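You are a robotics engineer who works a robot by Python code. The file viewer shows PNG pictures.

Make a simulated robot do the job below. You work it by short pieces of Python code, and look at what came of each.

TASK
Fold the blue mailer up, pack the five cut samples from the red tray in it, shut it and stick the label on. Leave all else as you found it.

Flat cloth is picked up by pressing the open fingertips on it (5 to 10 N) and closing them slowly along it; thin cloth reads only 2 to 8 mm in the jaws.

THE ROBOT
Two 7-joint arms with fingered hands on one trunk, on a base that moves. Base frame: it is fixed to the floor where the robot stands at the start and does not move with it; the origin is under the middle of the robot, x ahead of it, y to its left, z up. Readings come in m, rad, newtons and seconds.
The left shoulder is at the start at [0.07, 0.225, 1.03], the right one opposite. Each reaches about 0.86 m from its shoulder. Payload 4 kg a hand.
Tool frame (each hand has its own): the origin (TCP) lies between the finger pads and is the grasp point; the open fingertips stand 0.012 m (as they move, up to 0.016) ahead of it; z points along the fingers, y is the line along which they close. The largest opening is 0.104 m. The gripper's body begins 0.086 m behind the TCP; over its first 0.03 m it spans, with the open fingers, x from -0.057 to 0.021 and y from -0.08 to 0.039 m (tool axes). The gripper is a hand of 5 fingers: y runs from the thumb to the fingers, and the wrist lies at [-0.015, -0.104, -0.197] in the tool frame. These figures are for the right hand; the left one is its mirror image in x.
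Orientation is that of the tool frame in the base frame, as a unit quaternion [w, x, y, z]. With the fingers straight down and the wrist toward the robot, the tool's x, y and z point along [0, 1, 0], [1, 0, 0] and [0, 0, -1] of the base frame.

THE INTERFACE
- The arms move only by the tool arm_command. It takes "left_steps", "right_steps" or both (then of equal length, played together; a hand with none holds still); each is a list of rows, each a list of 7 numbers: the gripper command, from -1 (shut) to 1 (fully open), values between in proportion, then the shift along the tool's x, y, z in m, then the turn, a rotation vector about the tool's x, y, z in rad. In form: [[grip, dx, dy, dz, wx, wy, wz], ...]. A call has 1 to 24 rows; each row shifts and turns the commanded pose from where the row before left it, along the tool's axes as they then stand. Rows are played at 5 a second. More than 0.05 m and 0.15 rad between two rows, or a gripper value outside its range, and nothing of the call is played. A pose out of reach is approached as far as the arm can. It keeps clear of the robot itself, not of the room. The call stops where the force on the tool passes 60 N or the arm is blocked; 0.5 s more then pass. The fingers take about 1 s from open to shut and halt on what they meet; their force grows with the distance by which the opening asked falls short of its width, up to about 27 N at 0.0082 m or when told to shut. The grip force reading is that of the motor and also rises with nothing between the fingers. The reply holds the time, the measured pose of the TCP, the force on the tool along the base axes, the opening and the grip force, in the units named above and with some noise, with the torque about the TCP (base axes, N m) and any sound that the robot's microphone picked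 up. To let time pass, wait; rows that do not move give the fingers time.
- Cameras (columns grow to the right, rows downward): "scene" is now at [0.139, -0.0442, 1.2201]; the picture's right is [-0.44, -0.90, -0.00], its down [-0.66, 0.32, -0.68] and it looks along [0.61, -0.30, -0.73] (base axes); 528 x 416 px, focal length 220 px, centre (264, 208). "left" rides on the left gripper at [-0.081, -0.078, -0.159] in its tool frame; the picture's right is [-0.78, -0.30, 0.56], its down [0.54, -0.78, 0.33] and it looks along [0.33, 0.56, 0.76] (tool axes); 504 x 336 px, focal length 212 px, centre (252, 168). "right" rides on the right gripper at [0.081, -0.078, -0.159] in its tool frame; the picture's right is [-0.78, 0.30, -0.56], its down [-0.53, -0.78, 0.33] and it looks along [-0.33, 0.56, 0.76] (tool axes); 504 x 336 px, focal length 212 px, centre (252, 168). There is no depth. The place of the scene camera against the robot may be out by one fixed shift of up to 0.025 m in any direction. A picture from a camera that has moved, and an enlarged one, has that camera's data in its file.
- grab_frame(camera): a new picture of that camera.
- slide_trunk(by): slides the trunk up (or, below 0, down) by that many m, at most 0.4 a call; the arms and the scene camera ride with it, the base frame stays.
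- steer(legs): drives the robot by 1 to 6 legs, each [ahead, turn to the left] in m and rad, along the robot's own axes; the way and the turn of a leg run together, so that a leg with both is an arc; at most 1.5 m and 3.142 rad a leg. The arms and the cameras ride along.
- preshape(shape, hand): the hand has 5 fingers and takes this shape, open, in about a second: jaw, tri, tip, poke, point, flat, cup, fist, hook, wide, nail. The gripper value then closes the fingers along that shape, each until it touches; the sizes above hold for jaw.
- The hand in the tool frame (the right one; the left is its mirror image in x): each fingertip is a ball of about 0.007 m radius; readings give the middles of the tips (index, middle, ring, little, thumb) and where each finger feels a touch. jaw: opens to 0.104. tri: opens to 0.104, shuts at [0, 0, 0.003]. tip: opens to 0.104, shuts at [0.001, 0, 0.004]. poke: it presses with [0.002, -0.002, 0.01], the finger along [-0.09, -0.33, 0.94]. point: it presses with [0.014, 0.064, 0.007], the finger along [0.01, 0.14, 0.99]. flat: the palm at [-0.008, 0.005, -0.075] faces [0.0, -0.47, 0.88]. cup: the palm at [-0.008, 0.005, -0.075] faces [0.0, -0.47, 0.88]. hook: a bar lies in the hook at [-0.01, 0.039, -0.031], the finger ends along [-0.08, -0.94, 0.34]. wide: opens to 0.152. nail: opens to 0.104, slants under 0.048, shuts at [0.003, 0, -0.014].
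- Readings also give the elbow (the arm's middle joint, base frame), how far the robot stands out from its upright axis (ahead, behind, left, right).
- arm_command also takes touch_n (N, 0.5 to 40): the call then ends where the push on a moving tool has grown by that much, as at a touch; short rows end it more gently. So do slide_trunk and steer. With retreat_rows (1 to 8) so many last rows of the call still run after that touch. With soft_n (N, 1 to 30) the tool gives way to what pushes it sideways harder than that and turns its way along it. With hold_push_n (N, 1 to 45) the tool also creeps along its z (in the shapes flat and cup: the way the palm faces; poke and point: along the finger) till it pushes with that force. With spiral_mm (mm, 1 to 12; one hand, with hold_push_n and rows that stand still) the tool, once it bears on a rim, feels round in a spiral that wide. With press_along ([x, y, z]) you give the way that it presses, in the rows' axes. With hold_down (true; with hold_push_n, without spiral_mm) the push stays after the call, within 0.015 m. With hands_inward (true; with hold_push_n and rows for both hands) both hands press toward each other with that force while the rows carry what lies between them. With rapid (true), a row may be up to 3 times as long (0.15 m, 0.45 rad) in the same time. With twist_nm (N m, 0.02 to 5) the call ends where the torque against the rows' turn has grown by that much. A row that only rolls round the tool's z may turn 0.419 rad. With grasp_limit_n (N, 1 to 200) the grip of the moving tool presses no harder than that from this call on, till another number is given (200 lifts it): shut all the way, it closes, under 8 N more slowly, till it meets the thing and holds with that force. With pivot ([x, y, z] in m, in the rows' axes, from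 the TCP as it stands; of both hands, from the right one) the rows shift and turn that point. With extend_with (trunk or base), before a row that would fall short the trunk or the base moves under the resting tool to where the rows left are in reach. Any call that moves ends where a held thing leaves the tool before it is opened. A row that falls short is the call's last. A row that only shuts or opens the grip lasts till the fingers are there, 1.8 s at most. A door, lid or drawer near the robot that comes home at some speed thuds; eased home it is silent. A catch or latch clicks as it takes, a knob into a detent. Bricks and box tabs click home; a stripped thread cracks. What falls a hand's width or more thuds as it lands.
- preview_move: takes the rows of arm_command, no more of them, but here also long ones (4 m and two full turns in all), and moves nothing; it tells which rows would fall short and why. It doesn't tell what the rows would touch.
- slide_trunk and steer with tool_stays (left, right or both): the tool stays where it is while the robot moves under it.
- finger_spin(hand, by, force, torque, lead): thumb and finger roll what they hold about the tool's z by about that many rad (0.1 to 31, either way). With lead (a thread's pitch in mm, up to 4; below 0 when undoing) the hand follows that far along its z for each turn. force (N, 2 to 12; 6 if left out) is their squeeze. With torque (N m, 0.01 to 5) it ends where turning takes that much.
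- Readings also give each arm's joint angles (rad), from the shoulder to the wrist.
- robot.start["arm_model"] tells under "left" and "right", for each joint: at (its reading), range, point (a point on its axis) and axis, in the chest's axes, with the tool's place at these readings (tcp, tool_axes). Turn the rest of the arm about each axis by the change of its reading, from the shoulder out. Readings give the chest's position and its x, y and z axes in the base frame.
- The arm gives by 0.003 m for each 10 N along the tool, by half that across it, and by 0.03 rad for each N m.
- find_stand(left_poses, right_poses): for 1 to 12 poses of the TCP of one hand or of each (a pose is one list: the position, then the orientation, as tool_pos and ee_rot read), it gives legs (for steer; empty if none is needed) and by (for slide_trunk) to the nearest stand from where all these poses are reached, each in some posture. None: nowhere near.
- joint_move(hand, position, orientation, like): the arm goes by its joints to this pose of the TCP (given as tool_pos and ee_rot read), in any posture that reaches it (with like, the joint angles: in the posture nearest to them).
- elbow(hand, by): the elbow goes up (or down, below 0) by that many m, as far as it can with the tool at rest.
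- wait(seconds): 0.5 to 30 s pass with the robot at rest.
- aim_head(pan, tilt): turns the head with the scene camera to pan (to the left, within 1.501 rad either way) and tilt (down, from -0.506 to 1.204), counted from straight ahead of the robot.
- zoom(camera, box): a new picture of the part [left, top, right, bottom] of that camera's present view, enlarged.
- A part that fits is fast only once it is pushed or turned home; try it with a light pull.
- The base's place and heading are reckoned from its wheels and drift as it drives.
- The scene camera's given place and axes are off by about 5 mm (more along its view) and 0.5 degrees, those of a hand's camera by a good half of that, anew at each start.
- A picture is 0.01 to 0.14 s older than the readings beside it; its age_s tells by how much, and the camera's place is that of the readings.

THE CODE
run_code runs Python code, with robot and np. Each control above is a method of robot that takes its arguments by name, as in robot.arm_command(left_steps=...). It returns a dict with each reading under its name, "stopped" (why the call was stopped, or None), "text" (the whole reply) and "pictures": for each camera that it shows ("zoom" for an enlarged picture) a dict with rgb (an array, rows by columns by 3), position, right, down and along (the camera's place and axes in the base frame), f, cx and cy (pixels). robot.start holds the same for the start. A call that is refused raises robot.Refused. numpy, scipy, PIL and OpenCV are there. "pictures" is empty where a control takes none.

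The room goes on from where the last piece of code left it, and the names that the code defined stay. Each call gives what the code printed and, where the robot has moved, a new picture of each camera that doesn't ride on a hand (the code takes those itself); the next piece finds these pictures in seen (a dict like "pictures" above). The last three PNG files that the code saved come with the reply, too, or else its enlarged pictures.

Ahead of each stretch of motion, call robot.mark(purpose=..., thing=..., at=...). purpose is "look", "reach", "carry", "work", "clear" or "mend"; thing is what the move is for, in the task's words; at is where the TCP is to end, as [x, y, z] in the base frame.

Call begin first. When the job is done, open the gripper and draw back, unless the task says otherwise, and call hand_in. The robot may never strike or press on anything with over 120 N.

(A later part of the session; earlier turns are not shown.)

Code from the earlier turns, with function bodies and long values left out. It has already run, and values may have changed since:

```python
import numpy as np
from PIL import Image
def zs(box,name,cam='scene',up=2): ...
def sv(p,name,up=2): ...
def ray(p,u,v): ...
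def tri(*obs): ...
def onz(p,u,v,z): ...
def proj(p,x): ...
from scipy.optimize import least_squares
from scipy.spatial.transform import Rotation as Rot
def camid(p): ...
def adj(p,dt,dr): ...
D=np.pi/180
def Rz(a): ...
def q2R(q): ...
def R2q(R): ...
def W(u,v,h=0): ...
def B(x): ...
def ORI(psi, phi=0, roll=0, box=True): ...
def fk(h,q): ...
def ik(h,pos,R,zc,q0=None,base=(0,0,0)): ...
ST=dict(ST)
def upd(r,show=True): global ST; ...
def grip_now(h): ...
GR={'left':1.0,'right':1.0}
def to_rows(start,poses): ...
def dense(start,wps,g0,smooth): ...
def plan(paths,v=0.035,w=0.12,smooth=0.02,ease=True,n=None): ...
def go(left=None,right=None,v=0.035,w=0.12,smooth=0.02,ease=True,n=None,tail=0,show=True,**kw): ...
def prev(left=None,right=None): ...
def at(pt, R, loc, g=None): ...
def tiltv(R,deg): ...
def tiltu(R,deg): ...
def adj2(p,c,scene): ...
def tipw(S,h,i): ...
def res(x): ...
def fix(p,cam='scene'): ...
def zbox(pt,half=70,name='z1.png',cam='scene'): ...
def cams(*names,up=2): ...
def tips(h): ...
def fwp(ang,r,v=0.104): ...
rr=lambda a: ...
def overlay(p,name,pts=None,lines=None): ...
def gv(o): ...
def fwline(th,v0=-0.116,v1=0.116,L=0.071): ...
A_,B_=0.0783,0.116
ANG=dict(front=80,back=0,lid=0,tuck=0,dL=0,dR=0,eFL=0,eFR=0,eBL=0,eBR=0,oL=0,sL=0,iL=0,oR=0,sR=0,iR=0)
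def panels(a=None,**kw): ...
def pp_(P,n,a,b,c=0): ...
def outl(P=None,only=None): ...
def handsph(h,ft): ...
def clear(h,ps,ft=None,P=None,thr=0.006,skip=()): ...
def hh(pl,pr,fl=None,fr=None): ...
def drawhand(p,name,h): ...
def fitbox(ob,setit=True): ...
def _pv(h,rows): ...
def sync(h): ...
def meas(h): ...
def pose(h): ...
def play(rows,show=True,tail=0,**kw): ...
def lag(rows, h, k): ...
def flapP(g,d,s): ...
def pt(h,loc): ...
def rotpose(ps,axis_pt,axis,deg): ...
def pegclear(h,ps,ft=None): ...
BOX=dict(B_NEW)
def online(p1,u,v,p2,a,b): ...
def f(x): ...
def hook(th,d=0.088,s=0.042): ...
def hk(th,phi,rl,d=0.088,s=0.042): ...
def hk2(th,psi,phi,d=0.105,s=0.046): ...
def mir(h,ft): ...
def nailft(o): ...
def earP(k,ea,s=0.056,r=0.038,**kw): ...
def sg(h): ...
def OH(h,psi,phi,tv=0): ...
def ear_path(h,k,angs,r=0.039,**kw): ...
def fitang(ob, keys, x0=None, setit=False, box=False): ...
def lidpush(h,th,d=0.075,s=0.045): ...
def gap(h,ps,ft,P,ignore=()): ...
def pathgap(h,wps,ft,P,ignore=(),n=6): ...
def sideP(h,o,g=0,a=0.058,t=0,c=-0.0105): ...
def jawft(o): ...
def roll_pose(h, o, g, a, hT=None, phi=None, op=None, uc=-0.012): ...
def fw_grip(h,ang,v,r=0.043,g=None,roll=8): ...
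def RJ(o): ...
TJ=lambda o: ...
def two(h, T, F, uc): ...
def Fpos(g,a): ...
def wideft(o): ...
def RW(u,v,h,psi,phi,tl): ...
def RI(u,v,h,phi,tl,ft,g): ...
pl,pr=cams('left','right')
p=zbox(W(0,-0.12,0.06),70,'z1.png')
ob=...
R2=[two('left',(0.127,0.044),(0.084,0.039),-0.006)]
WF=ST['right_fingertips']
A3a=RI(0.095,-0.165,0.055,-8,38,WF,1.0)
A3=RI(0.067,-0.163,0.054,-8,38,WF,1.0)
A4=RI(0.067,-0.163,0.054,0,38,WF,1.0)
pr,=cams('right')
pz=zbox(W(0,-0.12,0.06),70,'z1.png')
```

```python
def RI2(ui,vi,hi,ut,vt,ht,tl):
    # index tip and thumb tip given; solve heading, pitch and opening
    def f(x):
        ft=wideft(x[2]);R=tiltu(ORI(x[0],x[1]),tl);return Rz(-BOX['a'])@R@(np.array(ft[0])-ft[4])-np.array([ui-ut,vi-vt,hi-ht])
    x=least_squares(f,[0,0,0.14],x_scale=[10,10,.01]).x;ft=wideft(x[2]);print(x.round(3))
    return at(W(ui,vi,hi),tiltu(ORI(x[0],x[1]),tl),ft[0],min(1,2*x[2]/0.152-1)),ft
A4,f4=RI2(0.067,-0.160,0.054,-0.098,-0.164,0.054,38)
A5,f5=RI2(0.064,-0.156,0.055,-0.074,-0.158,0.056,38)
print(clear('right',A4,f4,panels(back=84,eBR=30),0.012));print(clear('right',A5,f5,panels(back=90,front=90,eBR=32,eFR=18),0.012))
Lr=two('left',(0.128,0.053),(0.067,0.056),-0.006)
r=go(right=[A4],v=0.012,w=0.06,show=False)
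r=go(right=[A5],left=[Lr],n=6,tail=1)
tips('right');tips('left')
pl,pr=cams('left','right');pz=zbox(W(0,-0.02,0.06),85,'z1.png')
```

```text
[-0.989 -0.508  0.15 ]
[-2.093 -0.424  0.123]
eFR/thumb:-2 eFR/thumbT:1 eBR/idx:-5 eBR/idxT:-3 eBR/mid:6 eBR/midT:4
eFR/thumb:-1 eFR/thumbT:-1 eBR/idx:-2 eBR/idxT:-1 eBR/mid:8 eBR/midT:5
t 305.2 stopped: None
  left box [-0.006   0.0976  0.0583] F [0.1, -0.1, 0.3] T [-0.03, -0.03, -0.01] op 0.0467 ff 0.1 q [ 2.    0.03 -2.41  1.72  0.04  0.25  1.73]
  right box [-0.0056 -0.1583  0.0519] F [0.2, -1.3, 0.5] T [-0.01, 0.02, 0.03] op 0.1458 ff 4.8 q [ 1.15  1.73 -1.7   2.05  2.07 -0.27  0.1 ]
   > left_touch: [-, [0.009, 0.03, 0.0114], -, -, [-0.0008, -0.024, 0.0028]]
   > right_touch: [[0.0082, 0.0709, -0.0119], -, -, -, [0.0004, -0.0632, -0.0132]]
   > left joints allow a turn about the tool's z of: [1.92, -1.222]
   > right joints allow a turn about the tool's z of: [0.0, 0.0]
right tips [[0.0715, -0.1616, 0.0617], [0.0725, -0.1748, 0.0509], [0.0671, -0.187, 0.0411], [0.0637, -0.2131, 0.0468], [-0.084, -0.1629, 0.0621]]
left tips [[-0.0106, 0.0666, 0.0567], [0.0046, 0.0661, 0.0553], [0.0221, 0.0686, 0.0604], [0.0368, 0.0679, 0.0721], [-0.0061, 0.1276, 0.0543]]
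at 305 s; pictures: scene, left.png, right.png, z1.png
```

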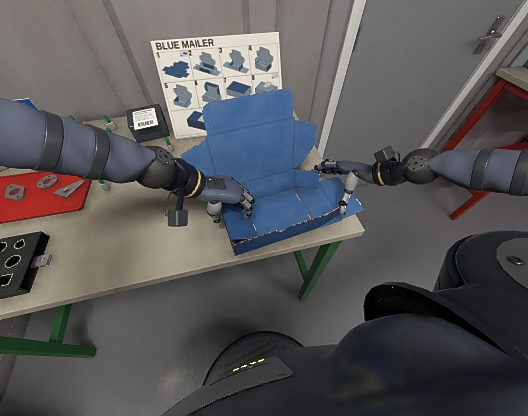

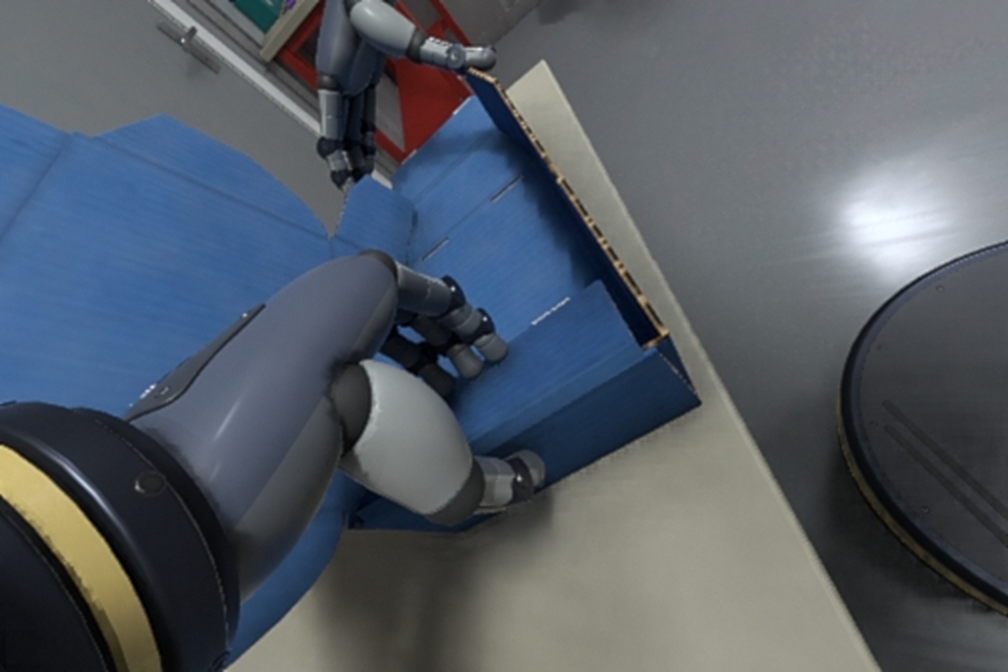

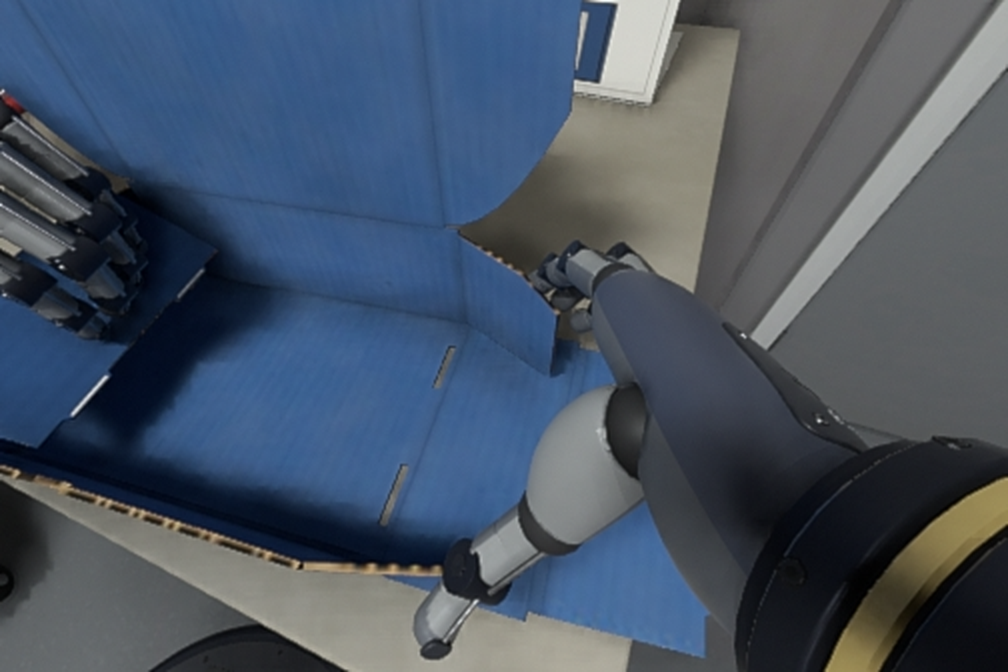

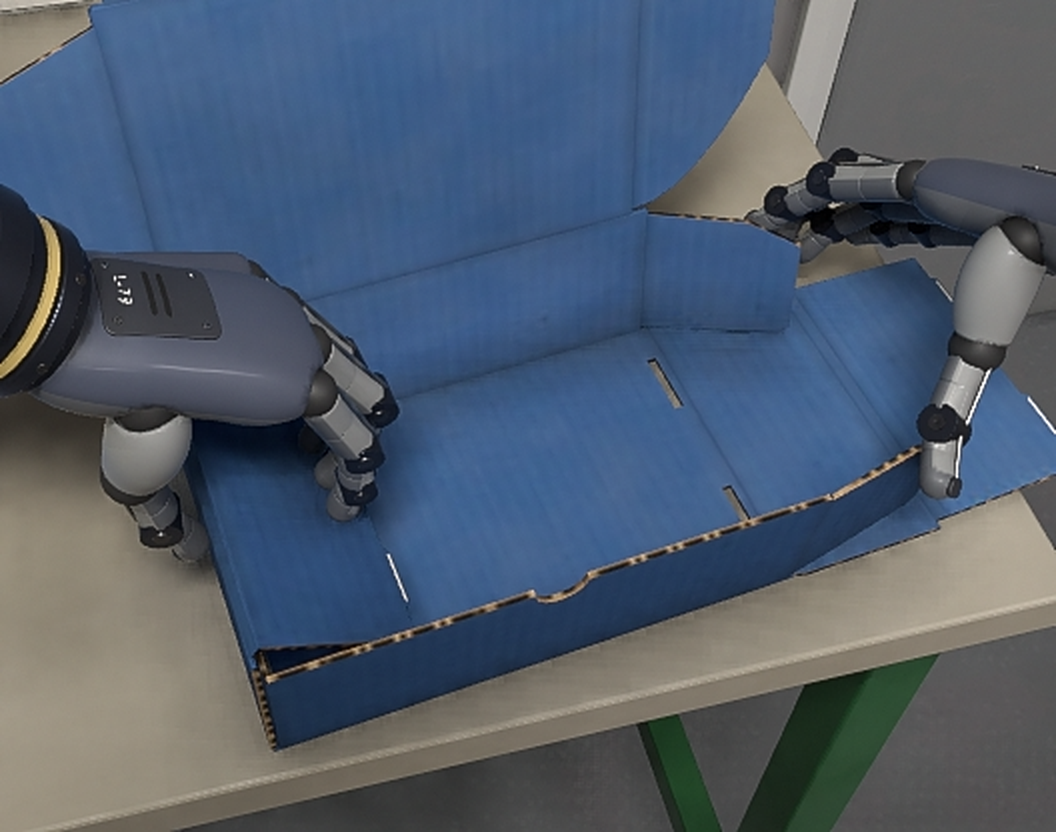

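```python
ob=[(pr,444,367,'base',0.041,-0.112),(pr,394,494,'base',-0.041,-0.112),(pz,665,383,'base',0.041,-0.112),(pl,507,188,'base',-0.041,-0.112),(pl,435,249,'base',0.041,-0.112),(pl,700,403,'base',-A_-0.0015,B_,-0.0015),(pz,277,749,'base',-A_-0.0015,B_,-0.0015),
(pl,667,333,'front',0.071,B_-0.001,-0.0015),(pz,829,497,'front',0.071,-B_+0.001,-0.0015),(pr,300,566,'front',0.071,-B_+0.001,-0.0015),(pz,267,679,'front',0.071,B_-0.001,-0.0015),
(pr,447,227,'lid',0,-0.108),(pz,634,207,'lid',0,-0.108),(pl,331,238,'lid',0,-0.108),
(pl,602,280,'iL',0.0712,-0.0707,-0.003),(pr,217,250,'iL',0.0712,0.0707,-0.003),(pr,38,445,'iL',0.0712,-0.0707,-0.003)]
fitang(ob,['front','back','iL'],[82,80,85],box=True,setit=True)
```

```text
{'front': np.float64(87.1), 'back': np.float64(83.1), 'iL': np.float64(78.7)} ('box', array([0.45, 2.5 , 0.48])) res [-0.1 -1.  -1.5  0.2 -0.2 -0.4 -2.7 -1.9 -2.7 -2.   1.3 -3.1  0.5  1.3
 -1.   0.8 -0.3  0.7 -2.8  0.  -1.6 -0.3 -1.9  0.   0.   2.  -4.1 -0.7
 -1.5  0.6  1.3 -0.3  0.7  1.1]
at 305 s; pictures: none, as the robot has not moved
```

```python
tips('right');WF=np.array(ST['right_fingertips']);print(WF.tolist())
def RI3(pi,dirv,tl,ft):
    ft=np.array(ft);d=np.array(dirv)/np.linalg.norm(dirv)
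    def f(x):
        R=tiltu(ORI(x[0],x[1]),tl);e=Rz(-BOX['a'])@R@(ft[0]-ft[4]);return e/np.linalg.norm(e)-d
    x=least_squares(f,[0,0]).x;print(x.round(1))
    return at(W(*pi),tiltu(ORI(x[0],x[1]),tl),ft[0],GR['right'])
A6=RI3((0.072,-0.143,0.059),(0.155,0.014,0.0),36,WF)
print(B(A6[0]+A6[1]@WF[4]).round(3),clear('right',A6,WF,panels(back=90,front=89,eBR=30,eFR=16),0.012))
print(clear('right',meas('right'),WF,panels(back=83,front=87,eBR=27,eFR=16),0.012))
r=go(right=[A6],n=5,tail=1)
tips('right')
pl,pr=cams('left','right');pz=zbox(W(0,-0.02,0.06),85,'z1.png')
```

```text
right tips [[0.0699, -0.1648, 0.0617], [0.0707, -0.178, 0.0509], [0.0653, -0.1901, 0.0411], [0.0617, -0.2162, 0.0468], [-0.0857, -0.1647, 0.0621]]
[[0.0061, 0.0769, -0.0103], [-0.0109, 0.0785, -0.0098], [-0.0267, 0.0737, -0.0094], [-0.044, 0.0708, -0.0299], [-0.0002, -0.0785, -0.0103]]
[ 1.9 -3. ]
[-0.083 -0.157  0.059] eFR/thumb:4 eFR/thumbT:5 eBR/idx:-2 eBR/idxT:-2 eBR/mid:9 eBR/midT:7 eBR/ring:10 eBR/ringT:9
eFR/thumb:7 eFR/thumbT:7 eBR/idx:-2 eBR/idxT:-2 eBR/mid:8 eBR/midT:6 eBR/ring:9 eBR/ringT:8
t 306.6 stopped: None
  left box [-0.006   0.0955  0.0583] F [0.3, 3.5, 1.1] T [0.02, -0.03, 0.0] op 0.0459 ff 0.2 q [ 2.    0.03 -2.41  1.72  0.04  0.25  1.73]
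  right box [-0.0034 -0.1473  0.0501] F [-0.5, -4.4, 2.0] T [0.04, 0.14, 0.02] op 0.1448 ff 4.7 q [ 1.16  1.69 -1.68  2.04  2.05 -0.33  0.06]
   > left_touch: [-, [0.0087, 0.03, 0.0125], -, -, [0.0005, -0.0251, 0.0036]]
   > right_touch: [[0.0072, 0.071, -0.0081], -, -, -, [-0.0001, -0.0618, -0.018]]
   > right joints allow a turn about the tool's z of: [0.0, 0.0]
right tips [[0.0739, -0.1452, 0.0597], [0.0758, -0.1571, 0.0494], [0.0724, -0.1696, 0.0393], [0.0695, -0.1951, 0.0468], [-0.0818, -0.1589, 0.0608]]
at 307 s; pictures: scene, left.png, right.png, z1.png
```

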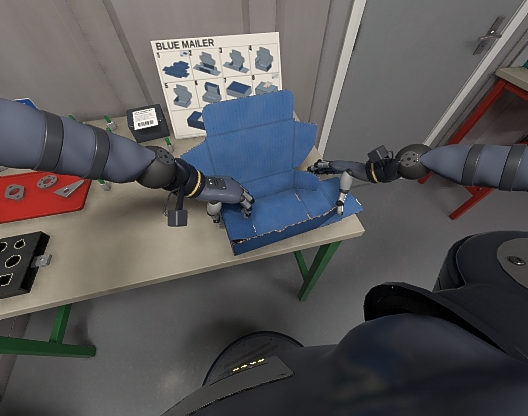

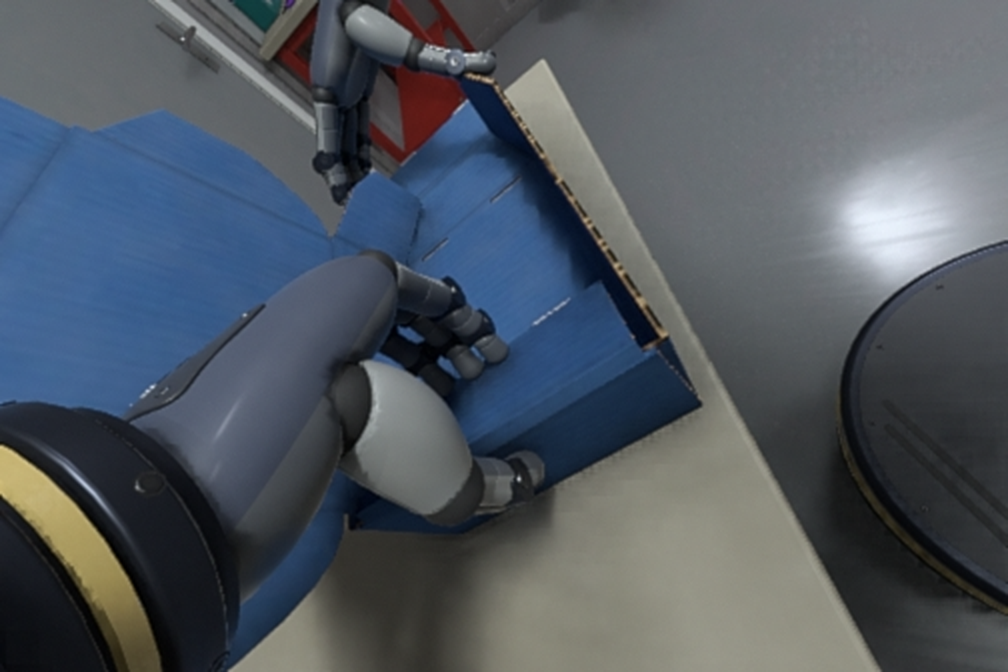

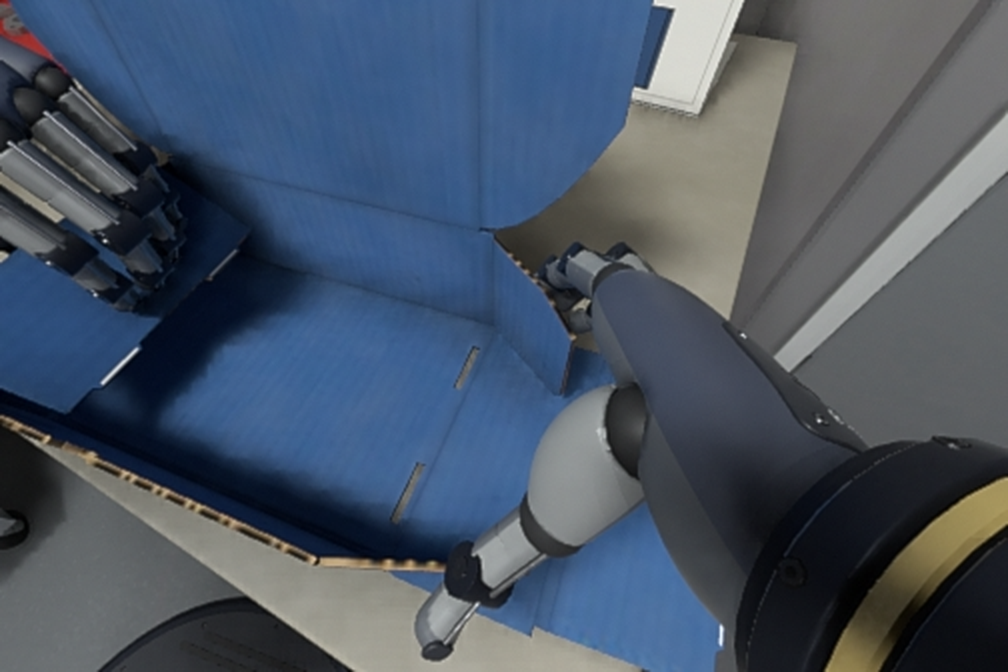

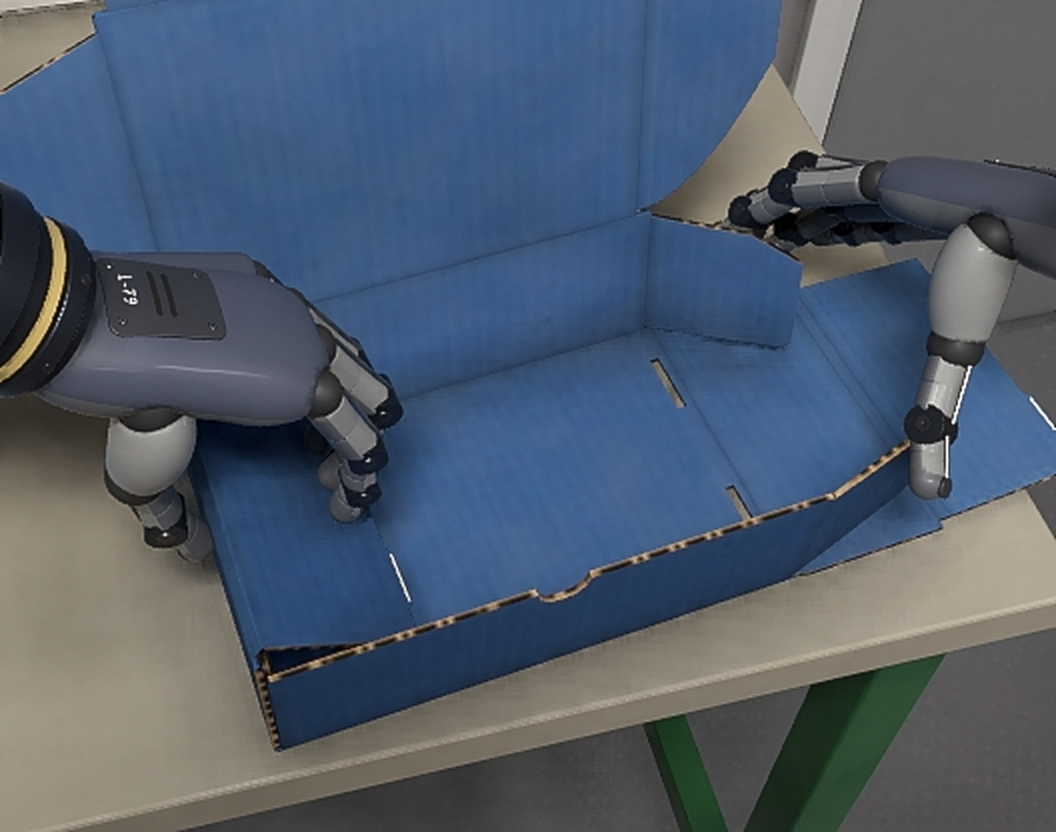

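```python
robot.mark(purpose='work',thing='left inner wall of the mailer',at=W(-0.004,0.112,0.032).round(3).tolist())
R2=[two('left',(0.1275,0.046),(0.076,0.046),-0.006),two('left',(0.1275,0.039),(0.086,0.037),-0.006)]
r=go(left=R2,n=8,ease=False,tail=2)
tips('left')
pl,pr=cams('left','right');pz2=zbox(W(-0.075,0.11,0.06),22,'z3.png')
```

```text
t 309.1 stopped: None
  left box [-0.0063  0.1059  0.0423] F [-0.4, 0.1, 2.2] T [-0.04, -0.04, -0.03] op 0.0234 ff 1.5 q [ 2.02 -0.04 -2.46  1.7  -0.02  0.25  1.84]
  right box [-0.0047 -0.1477  0.048 ] F [0.7, -2.3, 1.9] T [0.01, 0.12, 0.05] op 0.1448 ff 4.7 q [ 1.16  1.69 -1.68  2.04  2.05 -0.33  0.07]
   > left_mean force: [0.42, 1.99, 2.78]
   > left_touch: [[-0.0053, 0.0119, 0.006], -, [0.028, 0.0123, 0.0016], -, [0.0001, -0.0095, 0.0024]]
   > right_mean force: [0.4, -2.87, 2.19]
   > right_touch: [[0.0083, 0.0708, -0.0103], -, -, -, [-0.0017, -0.0612, -0.0178]]
   > left joints allow a turn about the tool's z of: [1.745, -0.698]
left tips [[-0.0119, 0.088, 0.0369], [0.004, 0.0874, 0.0381], [0.0225, 0.0897, 0.0421], [0.0369, 0.0885, 0.054], [-0.007, 0.1222, 0.0413]]
at 309 s; pictures: scene, left.png, right.png, z3.png
```

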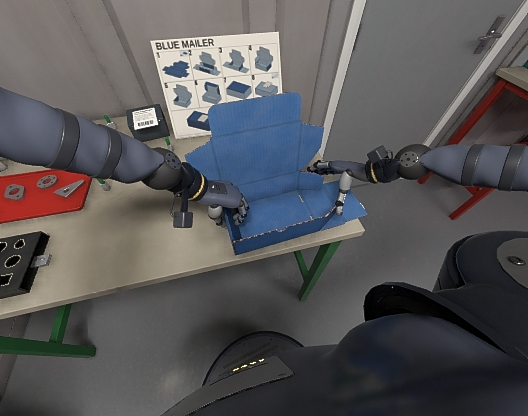

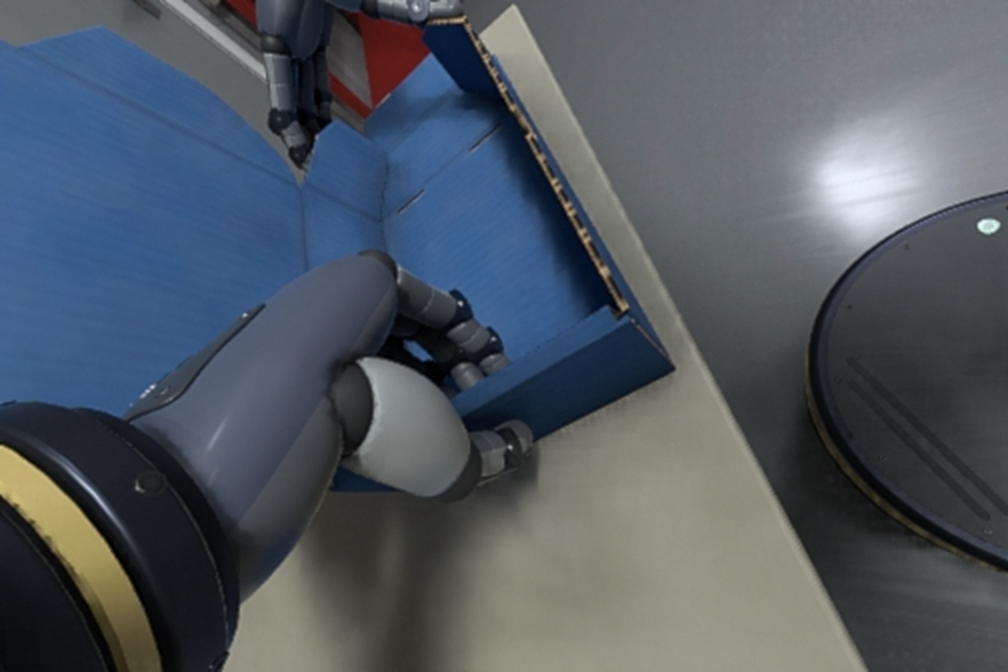

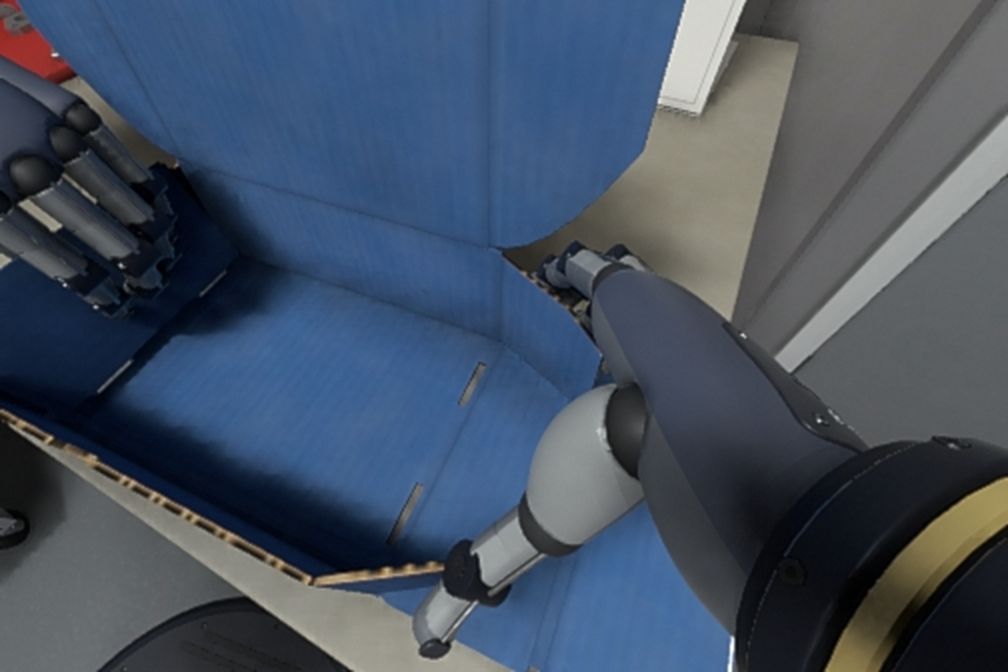

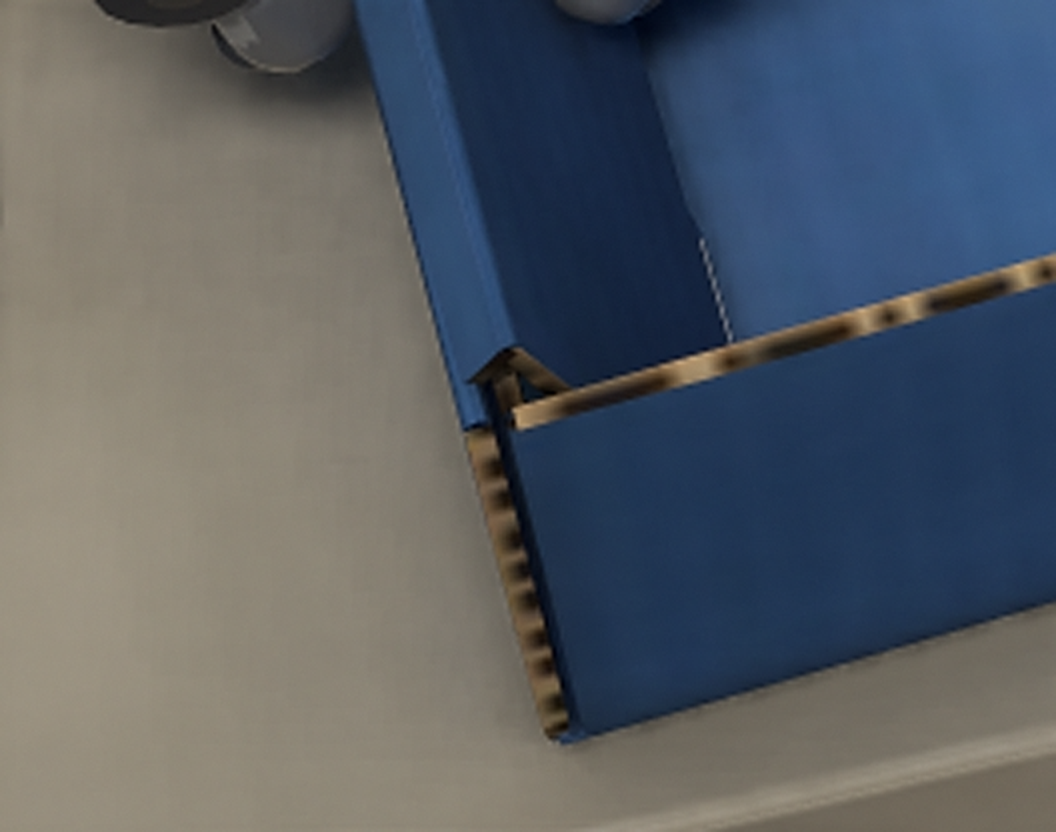

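```python
ANG.update(sL=70)
ob=[(pr,472,385,'base',0.041,-0.112),(pr,405,513,'base',-0.041,-0.112),(pl,486,138,'base',-0.041,-0.112),(pl,411,201,'base',0.041,-0.112),(pl,674,369,'base',-A_-0.0015,B_,-0.0015),(pz2,560,743,'base',-A_-0.0015,B_,-0.0015),
(pl,627,308,'front',0.071,B_-0.001,-0.0015),(pr,311,581,'front',0.071,-B_+0.001,-0.0015),(pz2,515,420,'front',0.071,B_-0.001,-0.0015),
(pr,490,247,'lid',0,-0.108),(pl,302,184,'lid',0,-0.108),
(pr,241,255,'iL',0.0712,0.0707,-0.003)]
fitang(ob,['front','back','iL'],[88,86,85],box=True,setit=True)
tips('left')
R2=[two('left',(0.1262,0.034),(0.096,0.033),-0.004),two('left',(0.1262,0.030),(0.1015,0.030),-0.004)]
R2[-1]=(R2[-1][0],R2[-1][1],-1)
r=go(left=R2,n=6,ease=False,tail=3,grasp_limit_n=18)
tips('left')
pl,pr=cams('left','right');pz2=zbox(W(-0.055,0.11,0.04),25,'z3.png')
```

```text
{'front': np.float64(91.3), 'back': np.float64(87.7), 'iL': np.float64(94.9)} ('box', array([-4.91, -4.79, -2.4 ])) res [-1.  -1.3 -2.   0.7 -2.5 -2.5 -3.2 -0.7  1.2 -3.   2.6  0.1 -1.2  1.
 -3.1  0.3 -0.3 -1.2 -2.9  1.4 -4.4 -1.2  0.1 -2.7]
left tips [[-0.0112, 0.0928, 0.0369], [0.0047, 0.0928, 0.0381], [0.0231, 0.0959, 0.0421], [0.0374, 0.0953, 0.054], [-0.0078, 0.1271, 0.0413]]
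t 311.0 stopped: None
  left box [-0.0053  0.1153  0.0357] F [-1.2, 2.3, 6.7] T [0.04, 0.0, -0.02] op 0.0155 ff 18.1 q [ 1.96  0.01 -2.44  1.69 -0.05  0.27  1.77]
  right box [ 0.0055 -0.1422  0.0478] F [1.0, -2.9, -0.3] T [0.02, 0.09, -0.03] op 0.1418 ff 5.3 q [ 1.16  1.69 -1.68  2.04  2.05 -0.33  0.07]
   > left_mean force: [-0.92, 2.76, 5.98]
   > left_touch: [[-0.0058, 0.0077, 0.003], [0.0113, 0.0081, 0.0026], [0.0269, 0.0083, 0.0002], -, [0.0, -0.0027, 0.001]]
   > right_mean force: [0.94, -2.61, 0.9]
   > right_touch: [[0.0078, 0.0683, -0.0096], -, -, -, [-0.0003, -0.0612, -0.0189]]
   > left joints allow a turn about the tool's z of: [1.92, -1.047]
left tips [[-0.0117, 0.1016, 0.0313], [0.0066, 0.1019, 0.032], [0.0217, 0.1016, 0.0374], [0.037, 0.1012, 0.0477], [-0.0067, 0.1235, 0.0351]]
at 311 s; pictures: scene, left.png, right.png, z3.png
```

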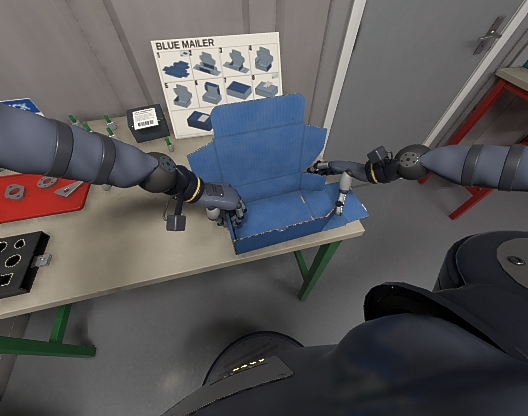

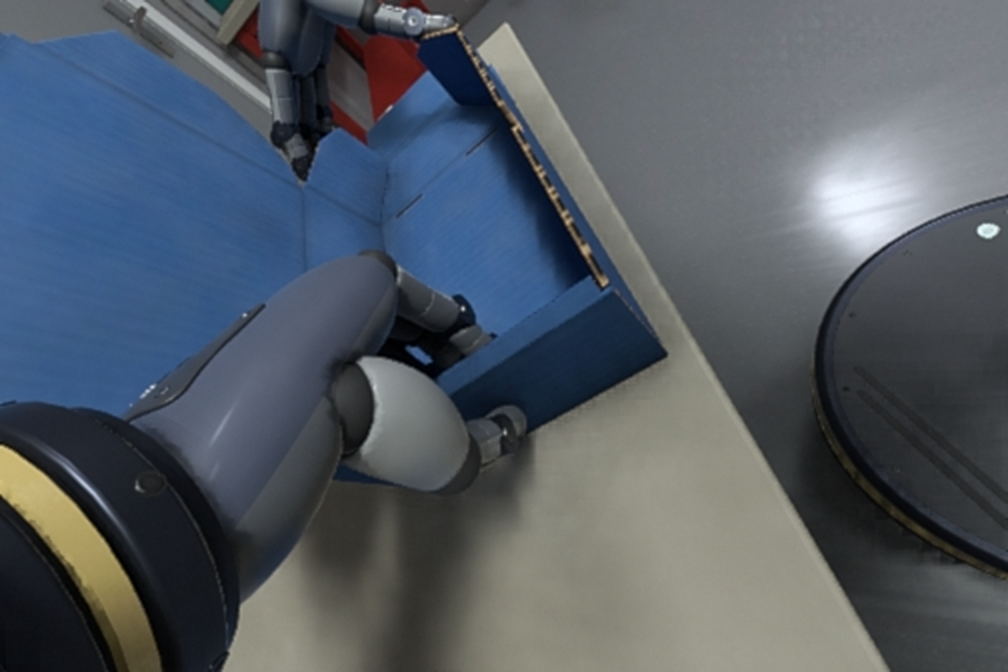

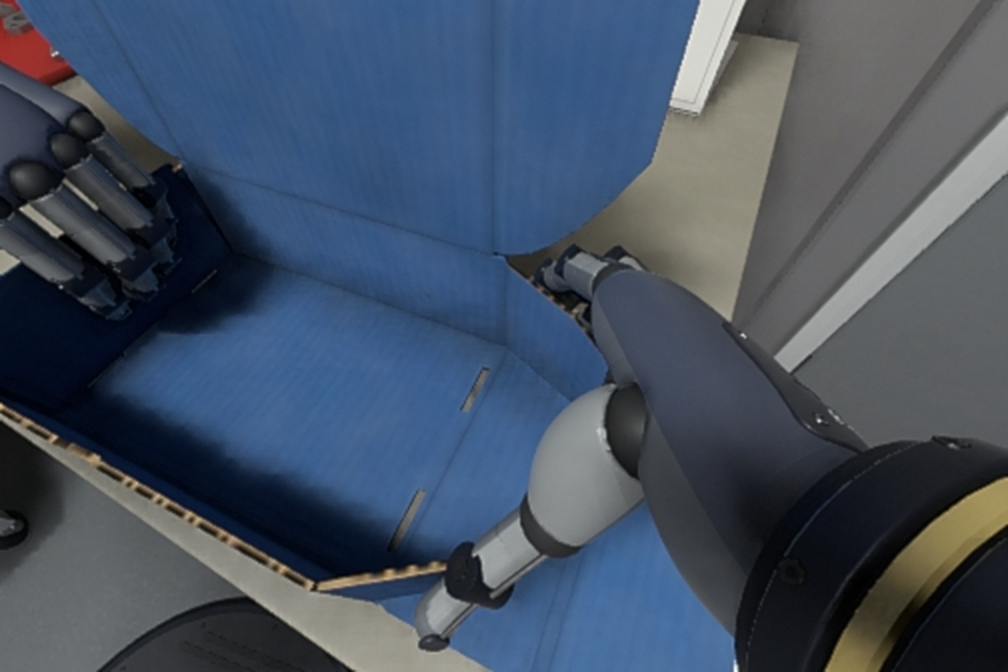

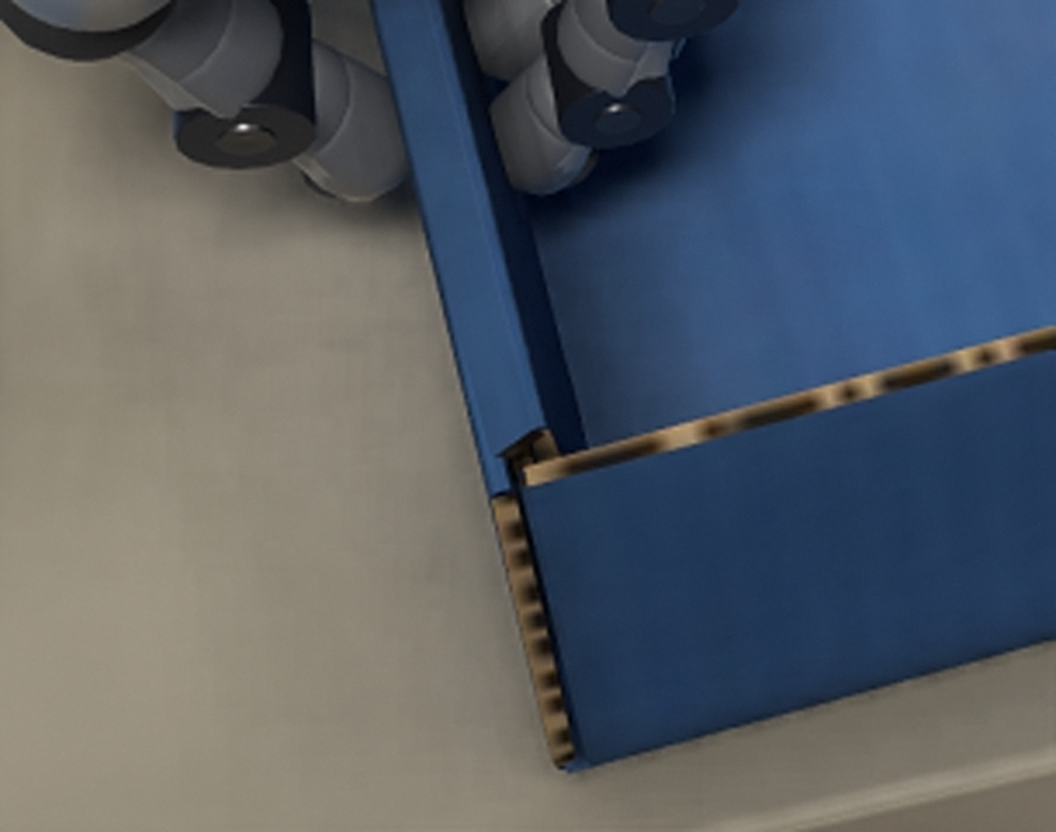

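```python
print(r['text'])
z1=zs([20,110,135,215],'z1.png','right')
im=Image.open('z1.png');a=np.array(im).astype(float);Image.fromarray((255*(a/255)**0.5).astype(np.uint8)).save('z1.png')
z2=zs([270,110,350,190],'z2.png','left')
```

```text
time_s: 311.0
left_tool_pos: [0.4317, -0.0854, 0.8991]
left_ee_rot: [-0.001, 0.998, -0.056, 0.0]
left_contact_force: [-1.2, 2.3, 6.7]
left_mean force: [-0.92, 2.76, 5.98]
left_ft_torque: [0.04, 0.0, -0.02]
left_opening: 0.0155
left_finger_force: 18.1
left_shape: jaw
left_fingertips: [[-0.0064, 0.0137, 0.0044], [0.0119, 0.0135, 0.0037], [0.027, 0.0138, -0.0017], [0.0423, 0.0143, -0.012], [-0.0013, -0.0082, 0.0007]]
left_touch: [[-0.0058, 0.0077, 0.003], [0.0113, 0.0081, 0.0026], [0.0269, 0.0083, 0.0002], -, [0.0, -0.0027, 0.001]]
left_joint angles: [1.965, 0.014, -2.436, 1.686, -0.054, 0.272, 1.773]
left_elbow: [0.3804, 0.2162, 1.3196]
right_tool_pos: [0.4124, -0.3424, 0.9112]
right_ee_rot: [-0.227, 0.681, 0.664, 0.212]
right_contact_force: [1.0, -2.9, -0.3]
right_mean force: [0.94, -2.61, 0.9]
right_ft_torque: [0.02, 0.09, -0.03]
right_opening: 0.1418
right_finger_force: 5.3
right_shape: wide
right_fingertips: [[0.0051, 0.0739, -0.0079], [-0.0115, 0.0739, -0.0073], [-0.0272, 0.0705, -0.007], [-0.0434, 0.0694, -0.0282], [-0.0006, -0.0768, -0.0088]]
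right_touch: [[0.0078, 0.0683, -0.0096], -, -, -, [-0.0003, -0.0612, -0.0189]]
right_joint angles: [1.155, 1.689, -1.677, 2.035, 2.049, -0.326, 0.068]
right_elbow: [0.0508, -0.5528, 1.2116]
left joints allow a turn about the tool's z of: [1.92, -1.047]
trunk travel left (down, up): [-0.703, 0.237]
robot x, y, heading: [-0.0015, 0.0001, -0.005]
stands out: [0.508, 0.27, 0.308, 0.617]
chest position: [-0.0006, -0.0001, 1.2069]
chest axes: [[1.0, 0.0, 0.0006], [0.0, 1.0, 0.0], [-0.0006, 0.0, 1.0]]
head pan, tilt: [-0.422, 0.949]
at 311 s; pictures: z1.png, z2.png
```

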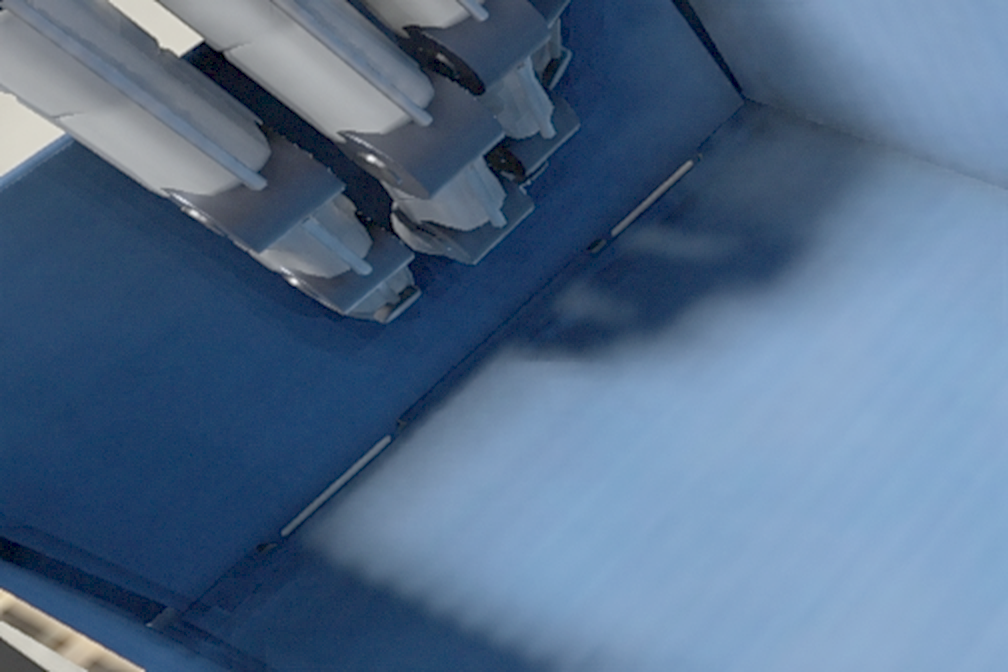

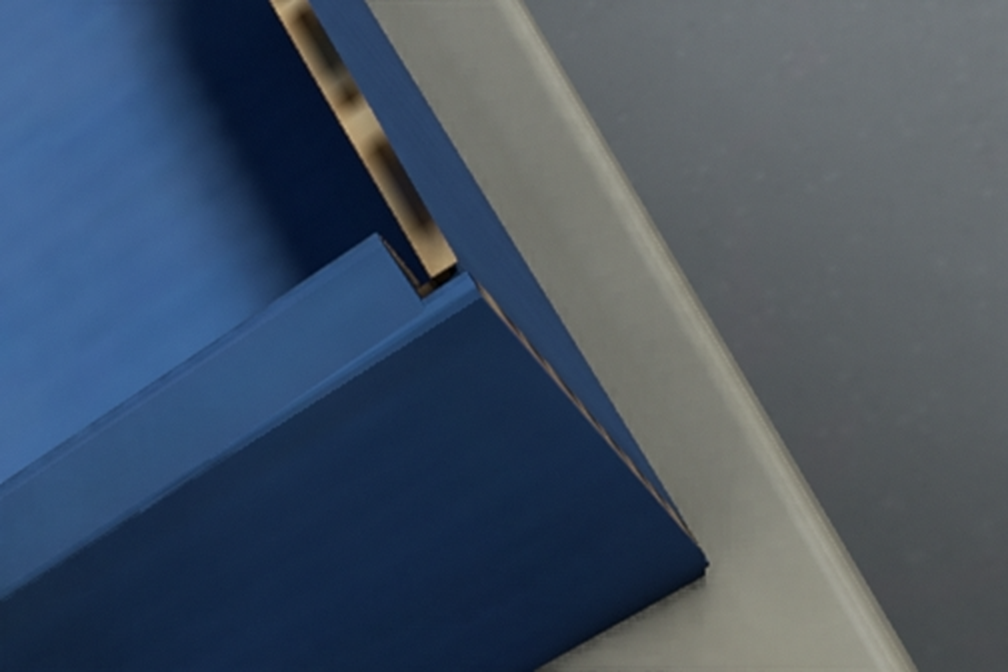

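```python
L0=pose('left');print(B(L0[0]))
Ld=(L0[0]+[0,0.001,-0.011],Rot.from_rotvec(Rz(BOX['a'])@np.array([5*D,0,0])).as_matrix()@L0[1],-1)
r=go(left=[Ld],n=5,ease=False,tail=2)
tips('left')
def tabs(box=[20,110,135,215],cam='right'):
    z1=zs(box,'z1.png',cam)
    im=Image.open('z1.png');a=np.array(im).astype(float);Image.fromarray((255*(a/255)**0.5).astype(np.uint8)).save('z1.png')
tabs();pz2=zbox(W(-0.055,0.11,0.04),25,'z3.png')
```

```text
[-0.004    0.11385  0.0335 ]
t 312.9 stopped: None
  left box [-0.0042  0.1138  0.0282] F [-1.1, 2.7, 14.3] T [0.02, -0.01, 0.05] op 0.0161 ff 17.9 q [ 1.99 -0.06 -2.47  1.66 -0.13  0.29  1.91]
  right box [ 0.0051 -0.1422  0.0494] F [1.2, -2.5, 1.0] T [0.01, 0.01, -0.13] op 0.12 ff 7.1 q [ 1.16  1.69 -1.68  2.04  2.05 -0.32  0.07]
   > left_mean force: [-1.45, 3.25, 15.95]
   > left_touch: [[-0.0051, 0.0063, 0.0018], [0.0111, 0.0068, 0.0012], -, -, [-0.0003, -0.004, -0.0006]]
   > right_mean force: [1.82, -2.44, 2.02]
   > right_touch: [[0.0092, 0.0585, 0.0026], -, -, -, [0.0038, -0.0526, 0.003]]
   > left joints allow a turn about the tool's z of: [1.571, -0.349]
left tips [[-0.0092, 0.1038, 0.0245], [0.0064, 0.1022, 0.0265], [0.0228, 0.1015, 0.0283], [0.0385, 0.0998, 0.0396], [-0.0034, 0.1229, 0.028]]
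at 314 s; pictures: scene, z1.png, z3.png
```

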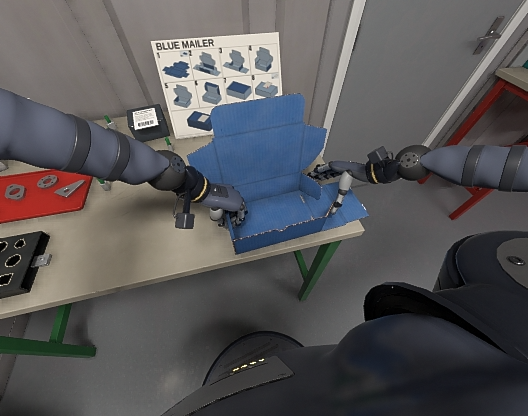

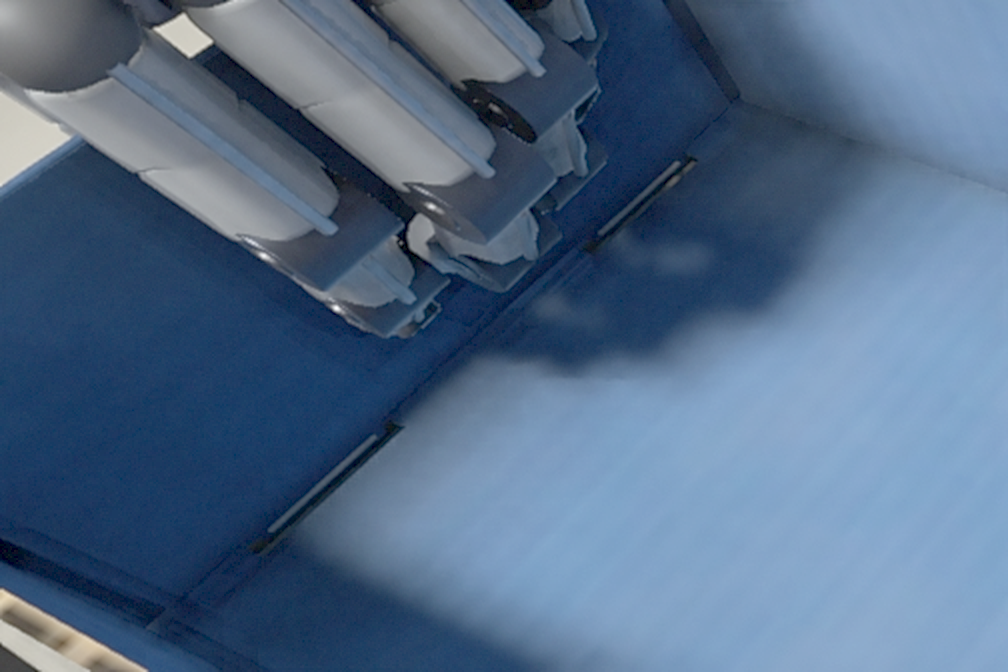

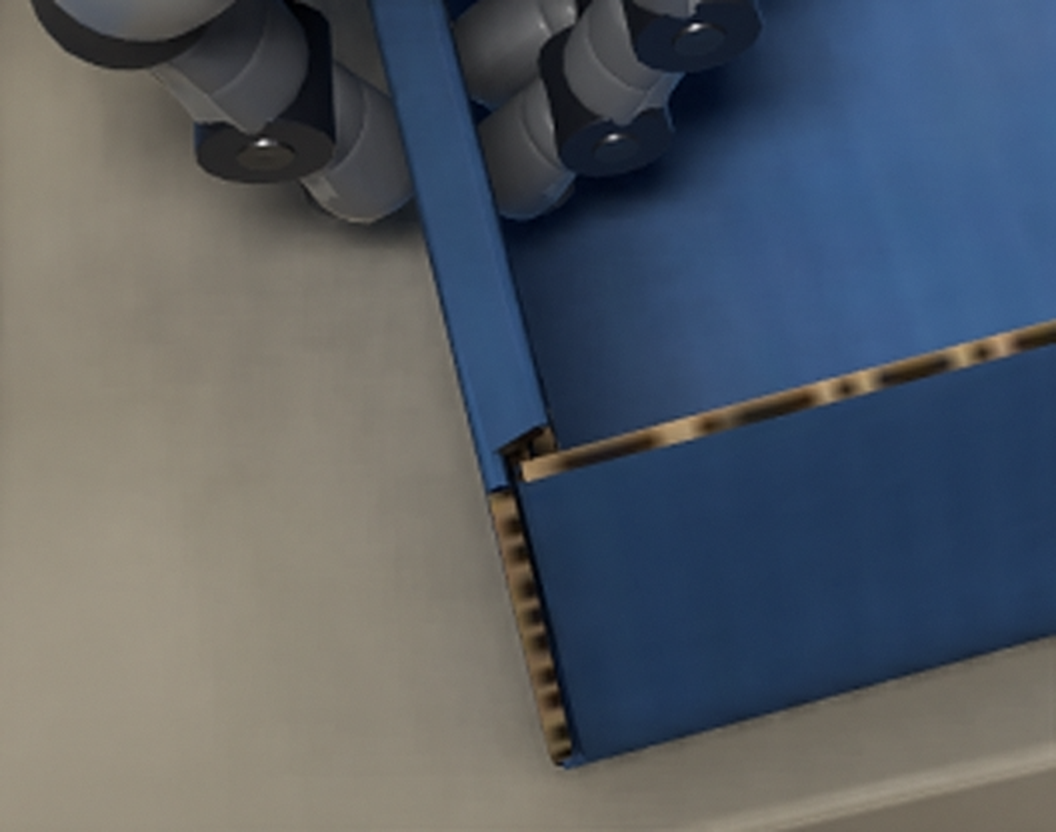

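```python
pl,pr=cams('left','right');pz=zbox(W(0,-0.02,0.06),85,'z1.png');tips('right');print(ST['right_fingertips'])
```

```text
right tips [[0.0659, -0.1323, 0.0513], [0.0699, -0.1451, 0.0422], [0.0695, -0.1593, 0.0336], [0.0679, -0.1824, 0.0391], [-0.0517, -0.1483, 0.0506]]
[[0.005, 0.0615, -0.0002], [-0.0109, 0.0644, -0.0007], [-0.0274, 0.0628, -0.0021], [-0.0426, 0.0588, -0.0199], [-0.0004, -0.0571, -0.0003]]
at 314 s; pictures: left.png, right.png, z1.png
```

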